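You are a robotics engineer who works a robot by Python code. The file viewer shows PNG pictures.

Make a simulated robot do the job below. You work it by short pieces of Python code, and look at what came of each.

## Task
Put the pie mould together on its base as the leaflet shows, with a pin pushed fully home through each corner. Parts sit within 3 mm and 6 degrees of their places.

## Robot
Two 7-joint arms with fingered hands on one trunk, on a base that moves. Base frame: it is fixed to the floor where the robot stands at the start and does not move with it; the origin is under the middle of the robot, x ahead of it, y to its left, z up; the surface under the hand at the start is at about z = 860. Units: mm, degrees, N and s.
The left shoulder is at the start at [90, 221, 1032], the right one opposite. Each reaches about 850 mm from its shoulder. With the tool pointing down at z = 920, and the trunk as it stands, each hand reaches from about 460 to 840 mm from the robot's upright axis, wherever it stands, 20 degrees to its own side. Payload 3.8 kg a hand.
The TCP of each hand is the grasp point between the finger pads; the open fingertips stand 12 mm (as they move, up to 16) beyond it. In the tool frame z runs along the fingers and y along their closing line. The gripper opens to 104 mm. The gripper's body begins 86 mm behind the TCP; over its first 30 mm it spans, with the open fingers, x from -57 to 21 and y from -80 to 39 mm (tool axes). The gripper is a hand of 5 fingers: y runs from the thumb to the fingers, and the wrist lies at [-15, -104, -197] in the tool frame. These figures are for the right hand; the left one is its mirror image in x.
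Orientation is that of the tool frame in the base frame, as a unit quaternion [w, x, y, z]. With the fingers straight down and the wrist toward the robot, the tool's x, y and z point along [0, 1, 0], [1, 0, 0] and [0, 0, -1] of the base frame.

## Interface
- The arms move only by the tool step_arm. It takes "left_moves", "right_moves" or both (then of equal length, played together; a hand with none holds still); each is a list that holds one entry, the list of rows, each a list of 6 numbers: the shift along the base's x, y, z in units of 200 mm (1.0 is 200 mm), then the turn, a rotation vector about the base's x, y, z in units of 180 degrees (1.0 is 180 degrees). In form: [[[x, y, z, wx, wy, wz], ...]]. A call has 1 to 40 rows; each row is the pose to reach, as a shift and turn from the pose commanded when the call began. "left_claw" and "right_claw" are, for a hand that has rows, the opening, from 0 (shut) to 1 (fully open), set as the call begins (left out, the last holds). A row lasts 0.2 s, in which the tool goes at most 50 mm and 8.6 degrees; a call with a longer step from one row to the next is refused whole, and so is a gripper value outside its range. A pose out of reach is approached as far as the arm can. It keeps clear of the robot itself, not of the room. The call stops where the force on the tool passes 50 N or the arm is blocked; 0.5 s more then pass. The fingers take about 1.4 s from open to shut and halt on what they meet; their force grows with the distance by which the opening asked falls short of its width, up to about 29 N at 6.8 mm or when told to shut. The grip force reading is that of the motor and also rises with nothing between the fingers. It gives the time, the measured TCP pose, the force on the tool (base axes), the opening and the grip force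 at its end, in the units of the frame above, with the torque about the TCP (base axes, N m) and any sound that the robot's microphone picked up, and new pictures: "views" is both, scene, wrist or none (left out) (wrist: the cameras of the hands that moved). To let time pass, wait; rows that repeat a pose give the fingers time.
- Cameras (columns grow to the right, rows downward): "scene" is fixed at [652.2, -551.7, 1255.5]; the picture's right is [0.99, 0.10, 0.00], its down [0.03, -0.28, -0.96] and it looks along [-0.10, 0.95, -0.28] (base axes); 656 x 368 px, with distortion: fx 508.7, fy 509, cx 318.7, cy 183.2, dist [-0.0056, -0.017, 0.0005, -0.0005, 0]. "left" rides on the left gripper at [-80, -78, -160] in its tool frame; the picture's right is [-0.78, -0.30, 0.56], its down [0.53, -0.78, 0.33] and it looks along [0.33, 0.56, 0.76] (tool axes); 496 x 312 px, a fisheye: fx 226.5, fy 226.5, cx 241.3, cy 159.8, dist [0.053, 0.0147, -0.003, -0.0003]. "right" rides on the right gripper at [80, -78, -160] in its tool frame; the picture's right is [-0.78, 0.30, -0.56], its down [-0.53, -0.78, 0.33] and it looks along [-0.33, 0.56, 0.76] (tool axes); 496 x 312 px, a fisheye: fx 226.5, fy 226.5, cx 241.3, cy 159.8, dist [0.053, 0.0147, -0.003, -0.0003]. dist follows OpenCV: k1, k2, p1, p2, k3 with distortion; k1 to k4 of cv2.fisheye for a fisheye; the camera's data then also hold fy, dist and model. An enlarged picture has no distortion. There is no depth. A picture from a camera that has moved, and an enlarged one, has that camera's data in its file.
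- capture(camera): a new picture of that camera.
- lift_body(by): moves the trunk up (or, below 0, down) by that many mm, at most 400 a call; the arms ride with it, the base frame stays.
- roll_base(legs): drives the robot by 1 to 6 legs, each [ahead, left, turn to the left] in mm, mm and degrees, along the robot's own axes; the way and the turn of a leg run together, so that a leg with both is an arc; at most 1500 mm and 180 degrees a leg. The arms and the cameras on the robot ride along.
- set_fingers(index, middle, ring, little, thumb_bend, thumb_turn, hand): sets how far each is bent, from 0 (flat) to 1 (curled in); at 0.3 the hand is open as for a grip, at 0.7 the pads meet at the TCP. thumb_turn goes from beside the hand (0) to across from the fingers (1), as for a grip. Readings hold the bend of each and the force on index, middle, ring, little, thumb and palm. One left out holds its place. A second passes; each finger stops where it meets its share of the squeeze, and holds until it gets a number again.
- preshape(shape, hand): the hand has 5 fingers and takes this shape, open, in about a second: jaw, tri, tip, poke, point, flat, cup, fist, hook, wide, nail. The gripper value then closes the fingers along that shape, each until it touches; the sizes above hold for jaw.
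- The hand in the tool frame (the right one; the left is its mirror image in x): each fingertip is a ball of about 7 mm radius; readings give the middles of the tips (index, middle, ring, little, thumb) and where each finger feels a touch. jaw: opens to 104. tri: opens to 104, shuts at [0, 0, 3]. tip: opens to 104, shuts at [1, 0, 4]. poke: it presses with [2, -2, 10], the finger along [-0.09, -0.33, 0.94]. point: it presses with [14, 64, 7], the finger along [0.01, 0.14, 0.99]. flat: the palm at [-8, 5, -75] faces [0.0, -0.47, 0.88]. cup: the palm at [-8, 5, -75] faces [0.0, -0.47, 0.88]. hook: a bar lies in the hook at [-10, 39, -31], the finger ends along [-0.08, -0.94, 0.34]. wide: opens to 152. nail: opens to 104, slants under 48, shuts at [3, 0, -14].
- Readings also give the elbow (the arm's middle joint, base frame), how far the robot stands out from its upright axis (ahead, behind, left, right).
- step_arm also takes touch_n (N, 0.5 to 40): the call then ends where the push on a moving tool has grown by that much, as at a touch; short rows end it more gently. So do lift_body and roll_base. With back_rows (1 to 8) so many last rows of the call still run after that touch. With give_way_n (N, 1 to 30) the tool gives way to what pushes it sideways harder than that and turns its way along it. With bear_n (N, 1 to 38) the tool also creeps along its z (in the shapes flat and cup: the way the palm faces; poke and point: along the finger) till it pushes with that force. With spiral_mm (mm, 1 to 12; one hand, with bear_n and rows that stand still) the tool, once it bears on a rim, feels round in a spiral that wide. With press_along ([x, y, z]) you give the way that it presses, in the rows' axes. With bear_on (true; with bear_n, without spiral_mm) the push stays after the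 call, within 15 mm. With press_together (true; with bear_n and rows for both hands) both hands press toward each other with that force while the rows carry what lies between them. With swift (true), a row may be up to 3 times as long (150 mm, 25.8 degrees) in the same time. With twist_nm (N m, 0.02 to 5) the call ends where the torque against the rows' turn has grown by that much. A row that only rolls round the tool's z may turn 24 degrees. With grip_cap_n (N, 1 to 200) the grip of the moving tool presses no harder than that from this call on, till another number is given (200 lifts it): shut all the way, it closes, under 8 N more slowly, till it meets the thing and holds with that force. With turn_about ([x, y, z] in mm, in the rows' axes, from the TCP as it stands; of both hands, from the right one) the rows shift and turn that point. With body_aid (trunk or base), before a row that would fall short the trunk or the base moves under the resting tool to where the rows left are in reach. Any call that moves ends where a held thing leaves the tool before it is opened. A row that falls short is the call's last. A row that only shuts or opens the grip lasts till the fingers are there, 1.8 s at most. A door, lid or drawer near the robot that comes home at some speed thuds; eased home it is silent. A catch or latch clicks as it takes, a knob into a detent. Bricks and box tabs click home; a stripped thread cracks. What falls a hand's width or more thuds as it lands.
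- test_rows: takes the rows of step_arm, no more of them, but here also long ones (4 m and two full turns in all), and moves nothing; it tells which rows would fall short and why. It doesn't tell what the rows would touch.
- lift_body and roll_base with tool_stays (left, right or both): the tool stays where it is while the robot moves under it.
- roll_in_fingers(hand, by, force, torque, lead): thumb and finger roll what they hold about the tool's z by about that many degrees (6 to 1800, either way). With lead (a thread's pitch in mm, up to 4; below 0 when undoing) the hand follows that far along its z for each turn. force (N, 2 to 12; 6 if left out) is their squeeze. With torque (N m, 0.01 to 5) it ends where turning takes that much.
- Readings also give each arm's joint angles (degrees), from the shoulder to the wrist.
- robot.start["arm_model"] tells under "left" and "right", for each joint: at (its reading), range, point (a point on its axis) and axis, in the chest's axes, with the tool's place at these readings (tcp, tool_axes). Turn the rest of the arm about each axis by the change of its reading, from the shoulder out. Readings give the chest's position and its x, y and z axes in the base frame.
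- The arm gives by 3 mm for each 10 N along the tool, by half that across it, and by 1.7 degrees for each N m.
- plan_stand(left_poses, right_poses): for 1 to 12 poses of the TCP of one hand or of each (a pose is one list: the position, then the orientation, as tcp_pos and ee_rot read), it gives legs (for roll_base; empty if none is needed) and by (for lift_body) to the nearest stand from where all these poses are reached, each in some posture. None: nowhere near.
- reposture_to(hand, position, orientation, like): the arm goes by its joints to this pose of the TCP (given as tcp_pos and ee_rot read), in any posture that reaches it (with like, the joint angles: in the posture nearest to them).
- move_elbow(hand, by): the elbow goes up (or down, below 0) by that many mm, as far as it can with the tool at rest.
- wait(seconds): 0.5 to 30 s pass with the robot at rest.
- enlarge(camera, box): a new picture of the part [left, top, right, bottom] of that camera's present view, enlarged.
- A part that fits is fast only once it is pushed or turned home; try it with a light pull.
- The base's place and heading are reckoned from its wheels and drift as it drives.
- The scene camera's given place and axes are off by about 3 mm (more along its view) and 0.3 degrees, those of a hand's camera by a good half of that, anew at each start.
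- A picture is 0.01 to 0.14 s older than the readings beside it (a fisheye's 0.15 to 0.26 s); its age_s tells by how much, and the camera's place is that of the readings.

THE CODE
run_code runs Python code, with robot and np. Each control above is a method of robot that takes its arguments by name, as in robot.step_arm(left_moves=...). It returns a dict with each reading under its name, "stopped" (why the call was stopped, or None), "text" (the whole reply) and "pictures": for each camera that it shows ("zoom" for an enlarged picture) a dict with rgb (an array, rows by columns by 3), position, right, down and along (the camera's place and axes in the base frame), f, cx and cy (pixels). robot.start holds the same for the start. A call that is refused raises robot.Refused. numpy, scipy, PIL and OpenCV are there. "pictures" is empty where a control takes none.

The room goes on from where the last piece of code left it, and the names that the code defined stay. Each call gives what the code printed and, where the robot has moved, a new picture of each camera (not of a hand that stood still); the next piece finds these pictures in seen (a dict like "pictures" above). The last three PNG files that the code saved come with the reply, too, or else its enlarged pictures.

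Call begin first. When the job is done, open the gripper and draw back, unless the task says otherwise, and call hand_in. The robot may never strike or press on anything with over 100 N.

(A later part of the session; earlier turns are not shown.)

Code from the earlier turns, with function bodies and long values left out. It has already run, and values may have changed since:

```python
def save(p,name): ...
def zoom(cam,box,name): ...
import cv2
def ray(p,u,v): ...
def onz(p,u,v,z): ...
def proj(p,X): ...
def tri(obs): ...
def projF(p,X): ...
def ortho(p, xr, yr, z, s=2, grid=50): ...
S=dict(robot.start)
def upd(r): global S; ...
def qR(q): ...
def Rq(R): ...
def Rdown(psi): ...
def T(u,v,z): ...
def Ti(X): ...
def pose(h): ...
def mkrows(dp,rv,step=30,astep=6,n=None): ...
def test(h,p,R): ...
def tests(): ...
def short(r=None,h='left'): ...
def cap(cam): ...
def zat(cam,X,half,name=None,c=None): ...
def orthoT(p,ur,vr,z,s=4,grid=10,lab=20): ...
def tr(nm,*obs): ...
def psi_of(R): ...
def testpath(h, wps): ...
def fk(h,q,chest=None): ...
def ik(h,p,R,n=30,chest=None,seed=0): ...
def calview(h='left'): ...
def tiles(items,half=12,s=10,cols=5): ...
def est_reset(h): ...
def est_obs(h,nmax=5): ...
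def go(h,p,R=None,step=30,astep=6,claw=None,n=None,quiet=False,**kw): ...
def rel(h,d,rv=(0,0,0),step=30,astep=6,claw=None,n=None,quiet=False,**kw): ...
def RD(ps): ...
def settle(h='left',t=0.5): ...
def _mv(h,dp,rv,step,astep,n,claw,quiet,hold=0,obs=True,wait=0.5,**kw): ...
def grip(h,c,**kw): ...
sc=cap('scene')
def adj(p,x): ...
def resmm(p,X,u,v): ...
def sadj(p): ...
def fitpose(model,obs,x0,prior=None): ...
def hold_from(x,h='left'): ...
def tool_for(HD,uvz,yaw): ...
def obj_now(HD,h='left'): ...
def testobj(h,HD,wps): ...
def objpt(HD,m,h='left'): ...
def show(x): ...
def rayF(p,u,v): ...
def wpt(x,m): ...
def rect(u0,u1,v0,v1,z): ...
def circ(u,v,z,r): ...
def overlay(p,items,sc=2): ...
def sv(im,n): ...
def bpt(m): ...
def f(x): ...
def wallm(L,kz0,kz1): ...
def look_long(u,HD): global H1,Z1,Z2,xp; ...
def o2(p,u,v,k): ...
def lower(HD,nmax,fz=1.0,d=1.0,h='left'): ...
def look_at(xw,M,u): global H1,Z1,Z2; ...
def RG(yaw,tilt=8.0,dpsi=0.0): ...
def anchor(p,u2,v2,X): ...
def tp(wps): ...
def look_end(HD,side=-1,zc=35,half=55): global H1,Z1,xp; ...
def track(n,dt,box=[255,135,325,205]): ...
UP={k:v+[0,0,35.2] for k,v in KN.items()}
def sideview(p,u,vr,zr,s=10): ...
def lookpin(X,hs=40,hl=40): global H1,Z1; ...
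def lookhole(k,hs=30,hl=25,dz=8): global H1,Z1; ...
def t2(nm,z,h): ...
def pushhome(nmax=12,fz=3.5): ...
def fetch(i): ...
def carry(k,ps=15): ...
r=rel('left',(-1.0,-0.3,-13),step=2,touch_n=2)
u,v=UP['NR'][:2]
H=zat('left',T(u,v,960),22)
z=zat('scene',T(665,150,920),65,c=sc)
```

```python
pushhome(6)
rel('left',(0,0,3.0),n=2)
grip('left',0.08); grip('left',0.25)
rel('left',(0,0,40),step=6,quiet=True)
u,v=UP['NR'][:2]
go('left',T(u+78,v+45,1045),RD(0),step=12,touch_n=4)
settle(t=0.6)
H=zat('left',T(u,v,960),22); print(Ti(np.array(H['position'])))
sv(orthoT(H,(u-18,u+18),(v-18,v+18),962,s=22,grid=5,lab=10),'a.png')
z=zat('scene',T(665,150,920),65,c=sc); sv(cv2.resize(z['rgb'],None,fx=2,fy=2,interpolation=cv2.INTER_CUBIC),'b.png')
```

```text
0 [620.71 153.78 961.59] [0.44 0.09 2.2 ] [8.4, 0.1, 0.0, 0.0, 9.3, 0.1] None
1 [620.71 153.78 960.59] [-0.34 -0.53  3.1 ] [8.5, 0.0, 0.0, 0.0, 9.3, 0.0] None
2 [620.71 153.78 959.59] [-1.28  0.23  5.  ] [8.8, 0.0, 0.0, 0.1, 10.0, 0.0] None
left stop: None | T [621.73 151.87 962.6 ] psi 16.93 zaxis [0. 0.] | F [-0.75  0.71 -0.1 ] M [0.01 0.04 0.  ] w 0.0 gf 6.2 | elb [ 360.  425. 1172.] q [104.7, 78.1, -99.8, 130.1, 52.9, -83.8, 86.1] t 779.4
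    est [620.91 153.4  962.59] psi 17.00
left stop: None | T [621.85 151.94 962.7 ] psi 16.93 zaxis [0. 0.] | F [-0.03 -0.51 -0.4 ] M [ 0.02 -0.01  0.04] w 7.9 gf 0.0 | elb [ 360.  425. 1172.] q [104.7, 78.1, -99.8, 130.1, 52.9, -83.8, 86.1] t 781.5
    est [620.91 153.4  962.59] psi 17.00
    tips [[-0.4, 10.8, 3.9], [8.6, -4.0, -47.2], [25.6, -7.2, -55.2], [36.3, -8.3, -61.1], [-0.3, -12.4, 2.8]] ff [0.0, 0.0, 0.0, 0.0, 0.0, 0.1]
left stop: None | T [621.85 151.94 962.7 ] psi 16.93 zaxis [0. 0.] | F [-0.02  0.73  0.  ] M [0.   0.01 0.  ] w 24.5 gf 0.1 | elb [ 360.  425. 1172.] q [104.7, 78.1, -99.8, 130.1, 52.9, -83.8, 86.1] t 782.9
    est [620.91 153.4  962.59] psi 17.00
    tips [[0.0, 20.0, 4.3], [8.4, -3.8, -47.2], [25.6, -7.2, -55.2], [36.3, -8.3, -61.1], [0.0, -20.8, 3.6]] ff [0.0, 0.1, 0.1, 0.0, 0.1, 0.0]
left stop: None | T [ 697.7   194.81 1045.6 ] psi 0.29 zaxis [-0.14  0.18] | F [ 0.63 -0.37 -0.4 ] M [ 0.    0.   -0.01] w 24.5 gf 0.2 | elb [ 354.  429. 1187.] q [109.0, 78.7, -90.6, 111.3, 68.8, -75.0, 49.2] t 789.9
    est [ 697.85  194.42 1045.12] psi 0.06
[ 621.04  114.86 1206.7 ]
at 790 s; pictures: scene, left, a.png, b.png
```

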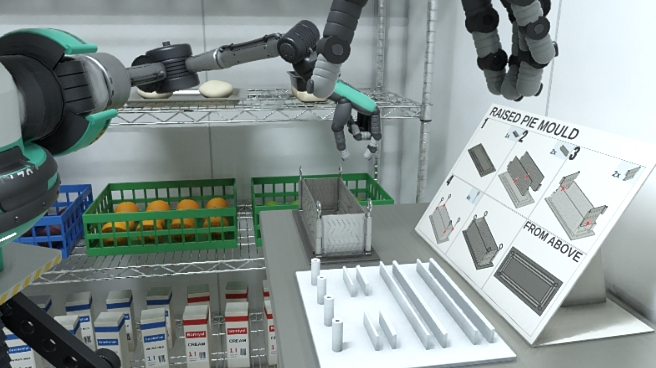

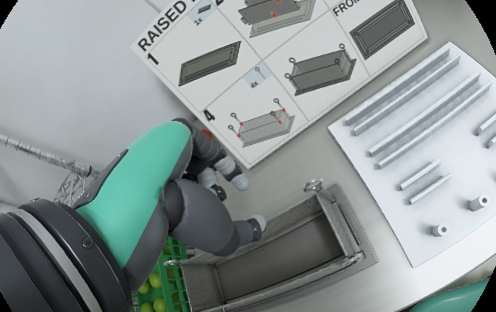

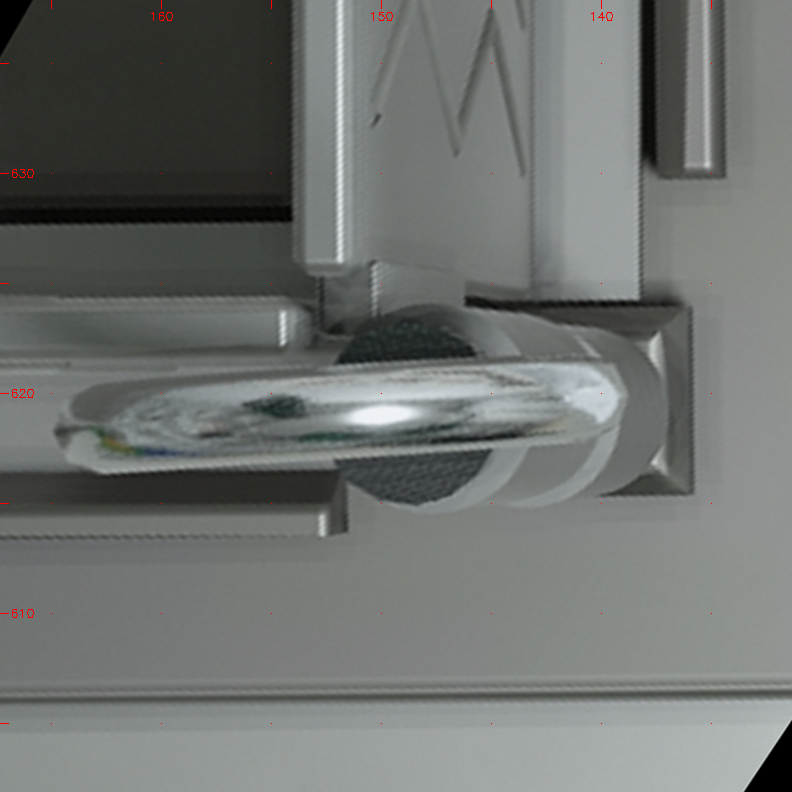

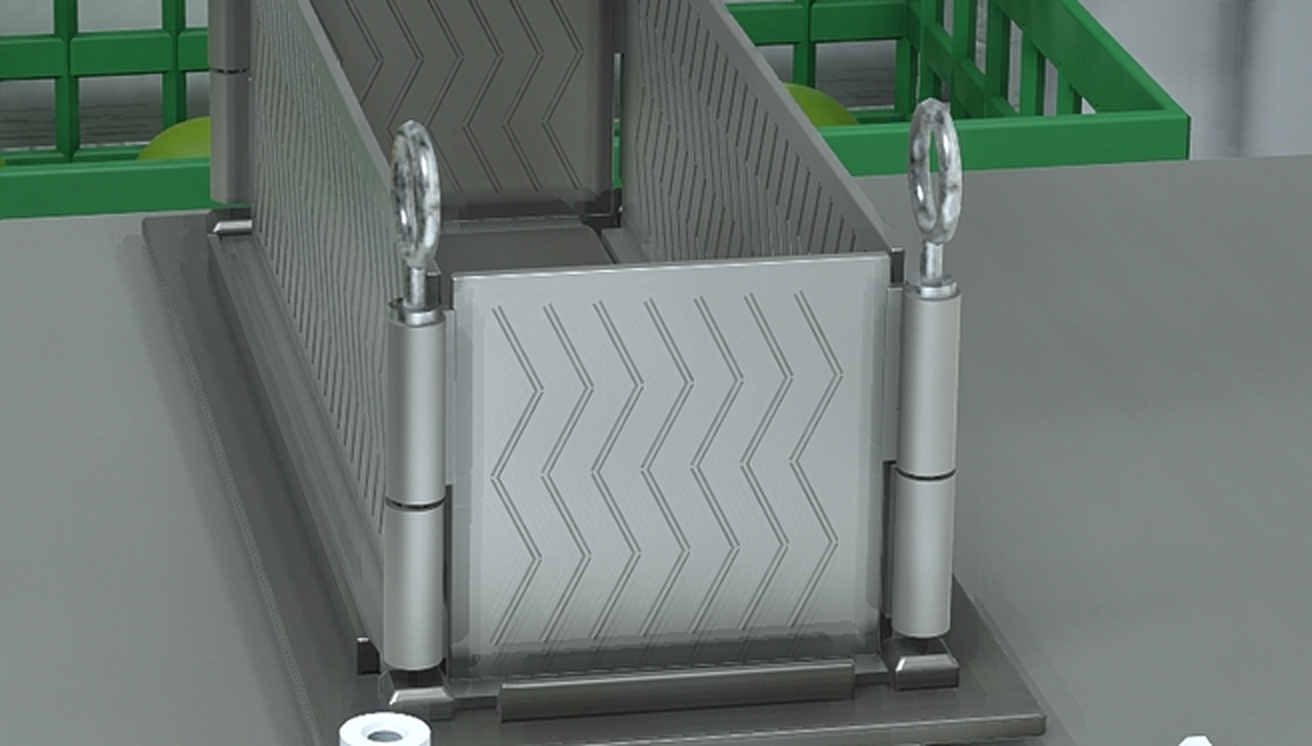

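```python
z=zat('scene',T(665,403,950),60,c=sc); sv(cv2.resize(z['rgb'],None,fx=2,fy=2,interpolation=cv2.INTER_CUBIC),'b.png')
go('left',T(735,400,1090),RD(0),step=20,touch_n=4); settle(t=0.6)
print(Ti(np.array(zat('left',T(665,277,930),160)['position'])))
H=zat('left',T(665,277,930),170); sv(cv2.resize(H['rgb'],None,fx=2,fy=2,interpolation=cv2.INTER_CUBIC),'a.png')
r=robot.enlarge(camera='scene',box=[405,130,665-10,345]); sv(cv2.resize(r['pictures']['zoom']['rgb'],None,fx=2,fy=2,interpolation=cv2.INTER_CUBIC),'c.png')
```

```text
left stop: None | T [ 736.21  400.42 1092.2 ] psi 0.29 zaxis [-0.14  0.18] | F [ 0.56 -0.25 -0.5 ] M [-0.02  0.01  0.01] w 24.5 gf 0.1 | elb [ 319.  445. 1182.] q [108.1, 85.8, -82.0, 82.7, 81.0, -73.1, 11.3] t 799.9
    est [ 735.24  400.08 1090.44] psi 0.06
[ 660.34  319.54 1250.3 ]
at 801 s; pictures: scene, left, b.png, a.png, c.png
```

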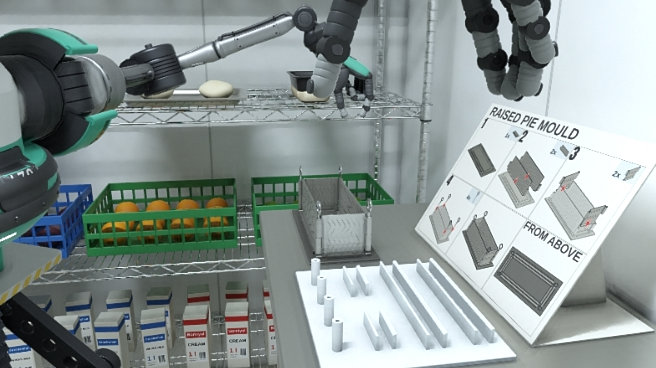

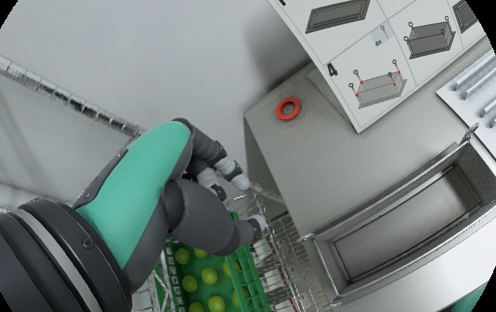

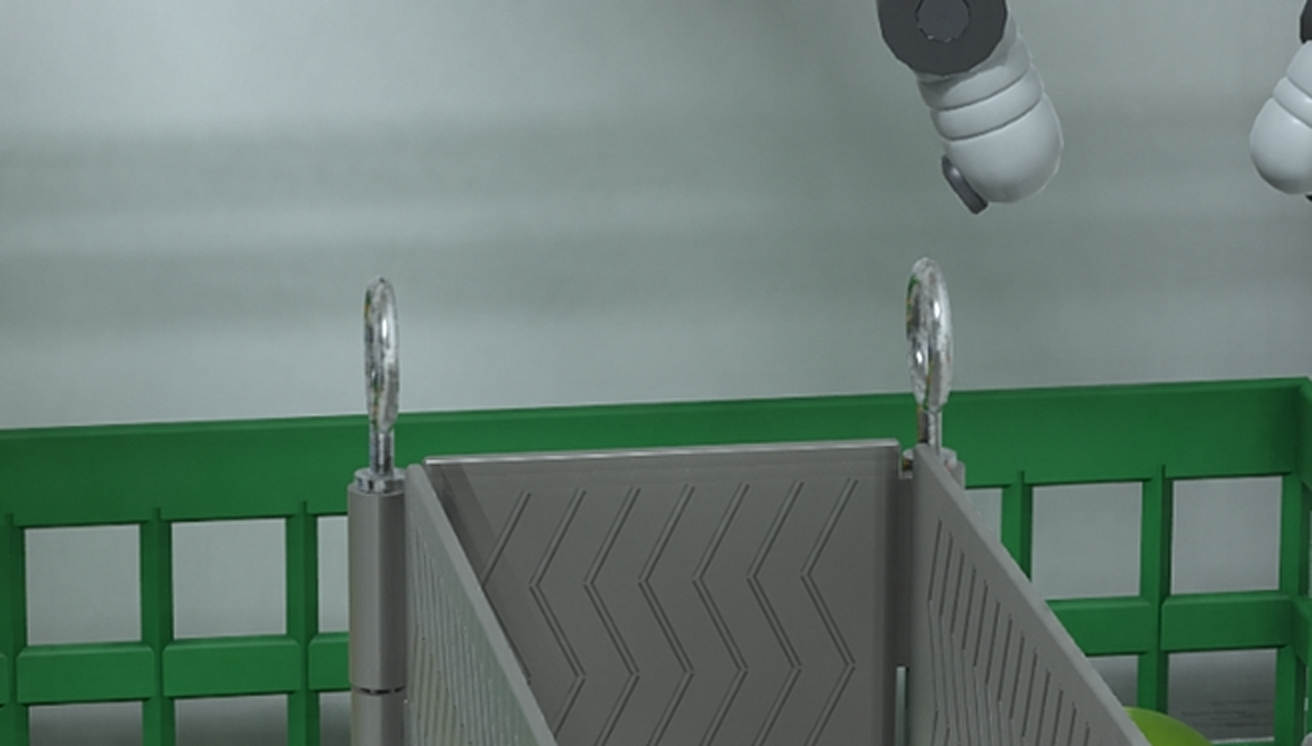

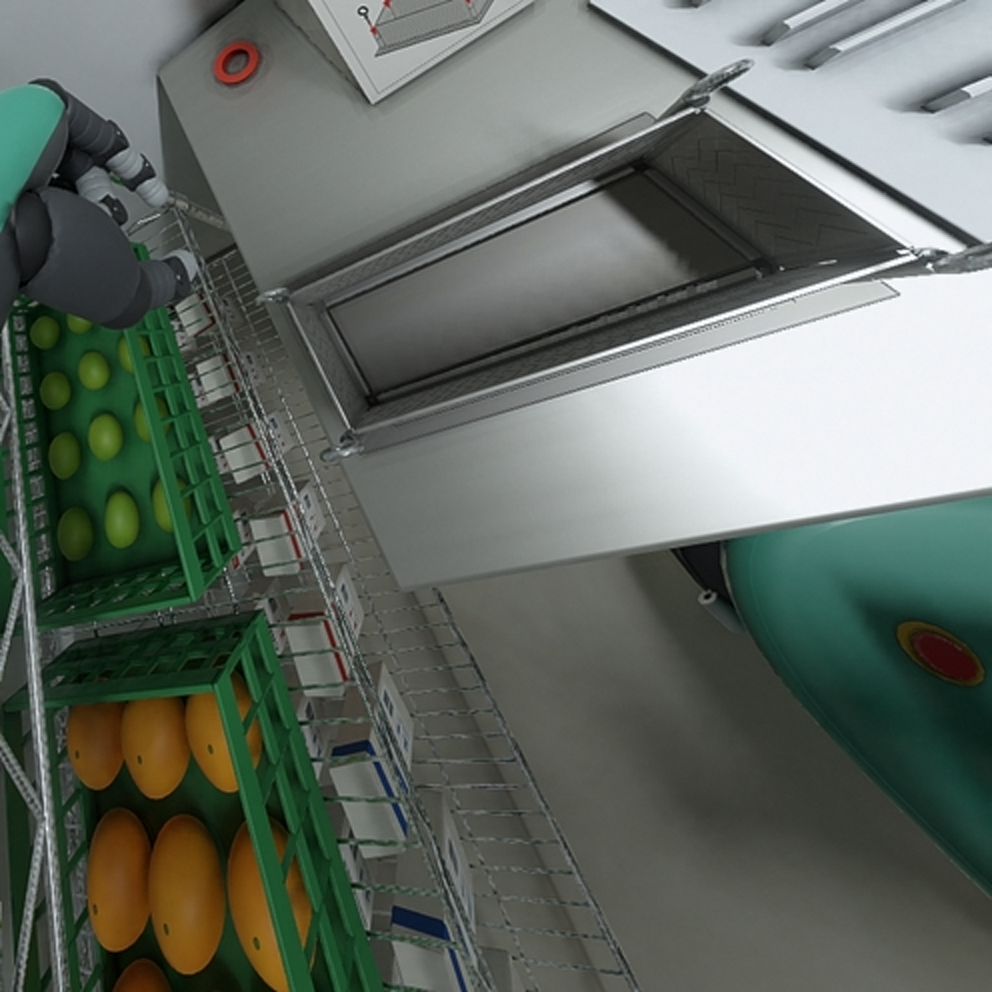

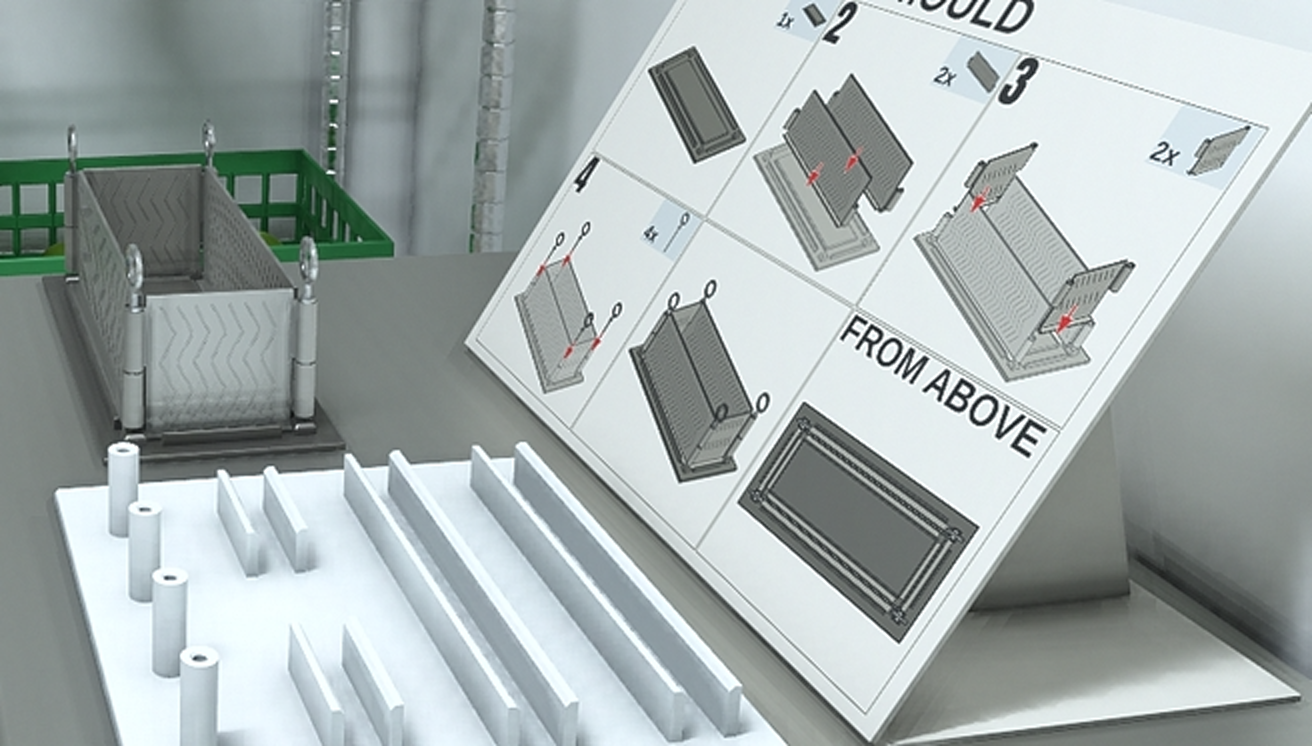

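```python
go('left',T(690,200,1130),RD(0),step=20,claw=1.0)
go('left',T(600,30,1160),RD(-10),step=20)
settle(t=2)
z=zat('scene',T(665,277,925),95,c=sc); sv(cv2.resize(z['rgb'],None,fx=2,fy=2,interpolation=cv2.INTER_CUBIC),'b.png')
H=zat('left',T(665,230,920),120); sv(cv2.resize(H['rgb'],None,fx=2,fy=2,interpolation=cv2.INTER_CUBIC),'a.png')
```

```text
left stop: None | T [ 690.62  200.98 1131.6 ] psi 0.04 zaxis [-0.05  0.25] | F [ 0.34 -0.29 -0.4 ] M [ 0.    0.01 -0.02] w 98.1 gf 0.2 | elb [ 363.  421. 1199.] q [107.8, 75.6, -76.4, 106.8, 73.7, -86.4, 43.3] t 803.7
    est [ 690.12  200.2  1130.32] psi 0.01
left stop: None | T [ 600.26   31.3  1159.1 ] psi -9.88 zaxis [0. 0.] | F [0.68 0.24 1.  ] M [ 0.    0.01 -0.01] w 98.1 gf 0.0 | elb [ 423.  358. 1234.] q [115.1, 57.8, -76.6, 118.4, 79.0, -95.0, 62.9] t 806.7
    est [ 600.05   30.26 1159.82] psi -9.98
at 809 s; pictures: scene, left, b.png, a.png
```

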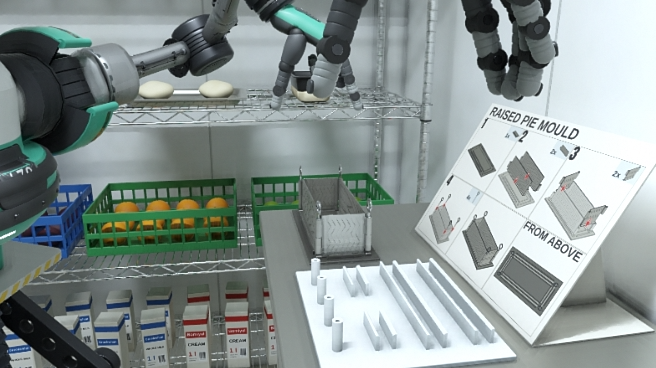

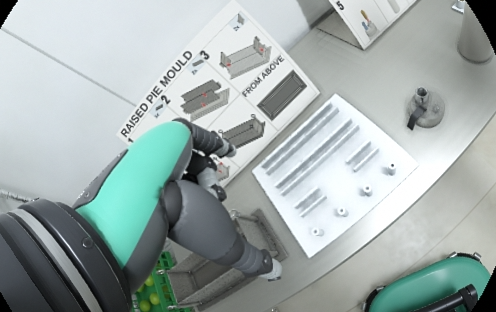

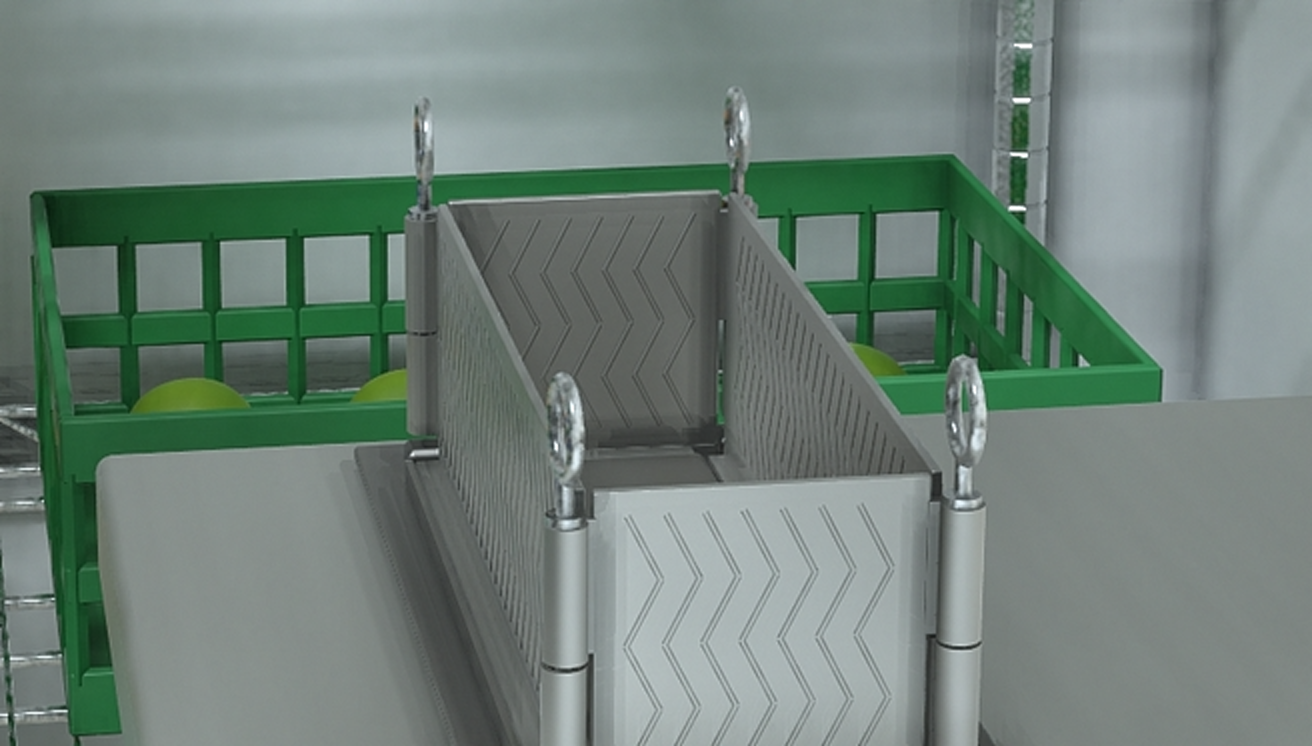

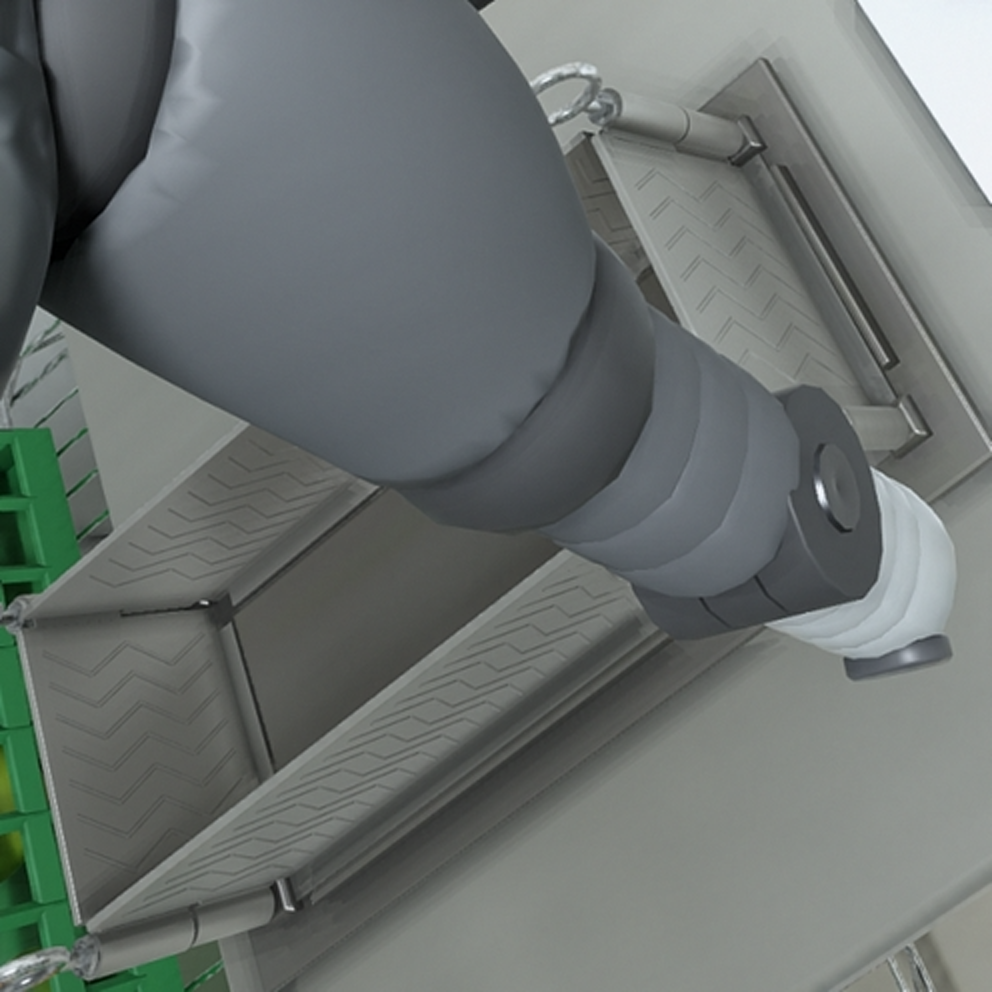

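Request:
hand_in()

```text
Handed in.
```

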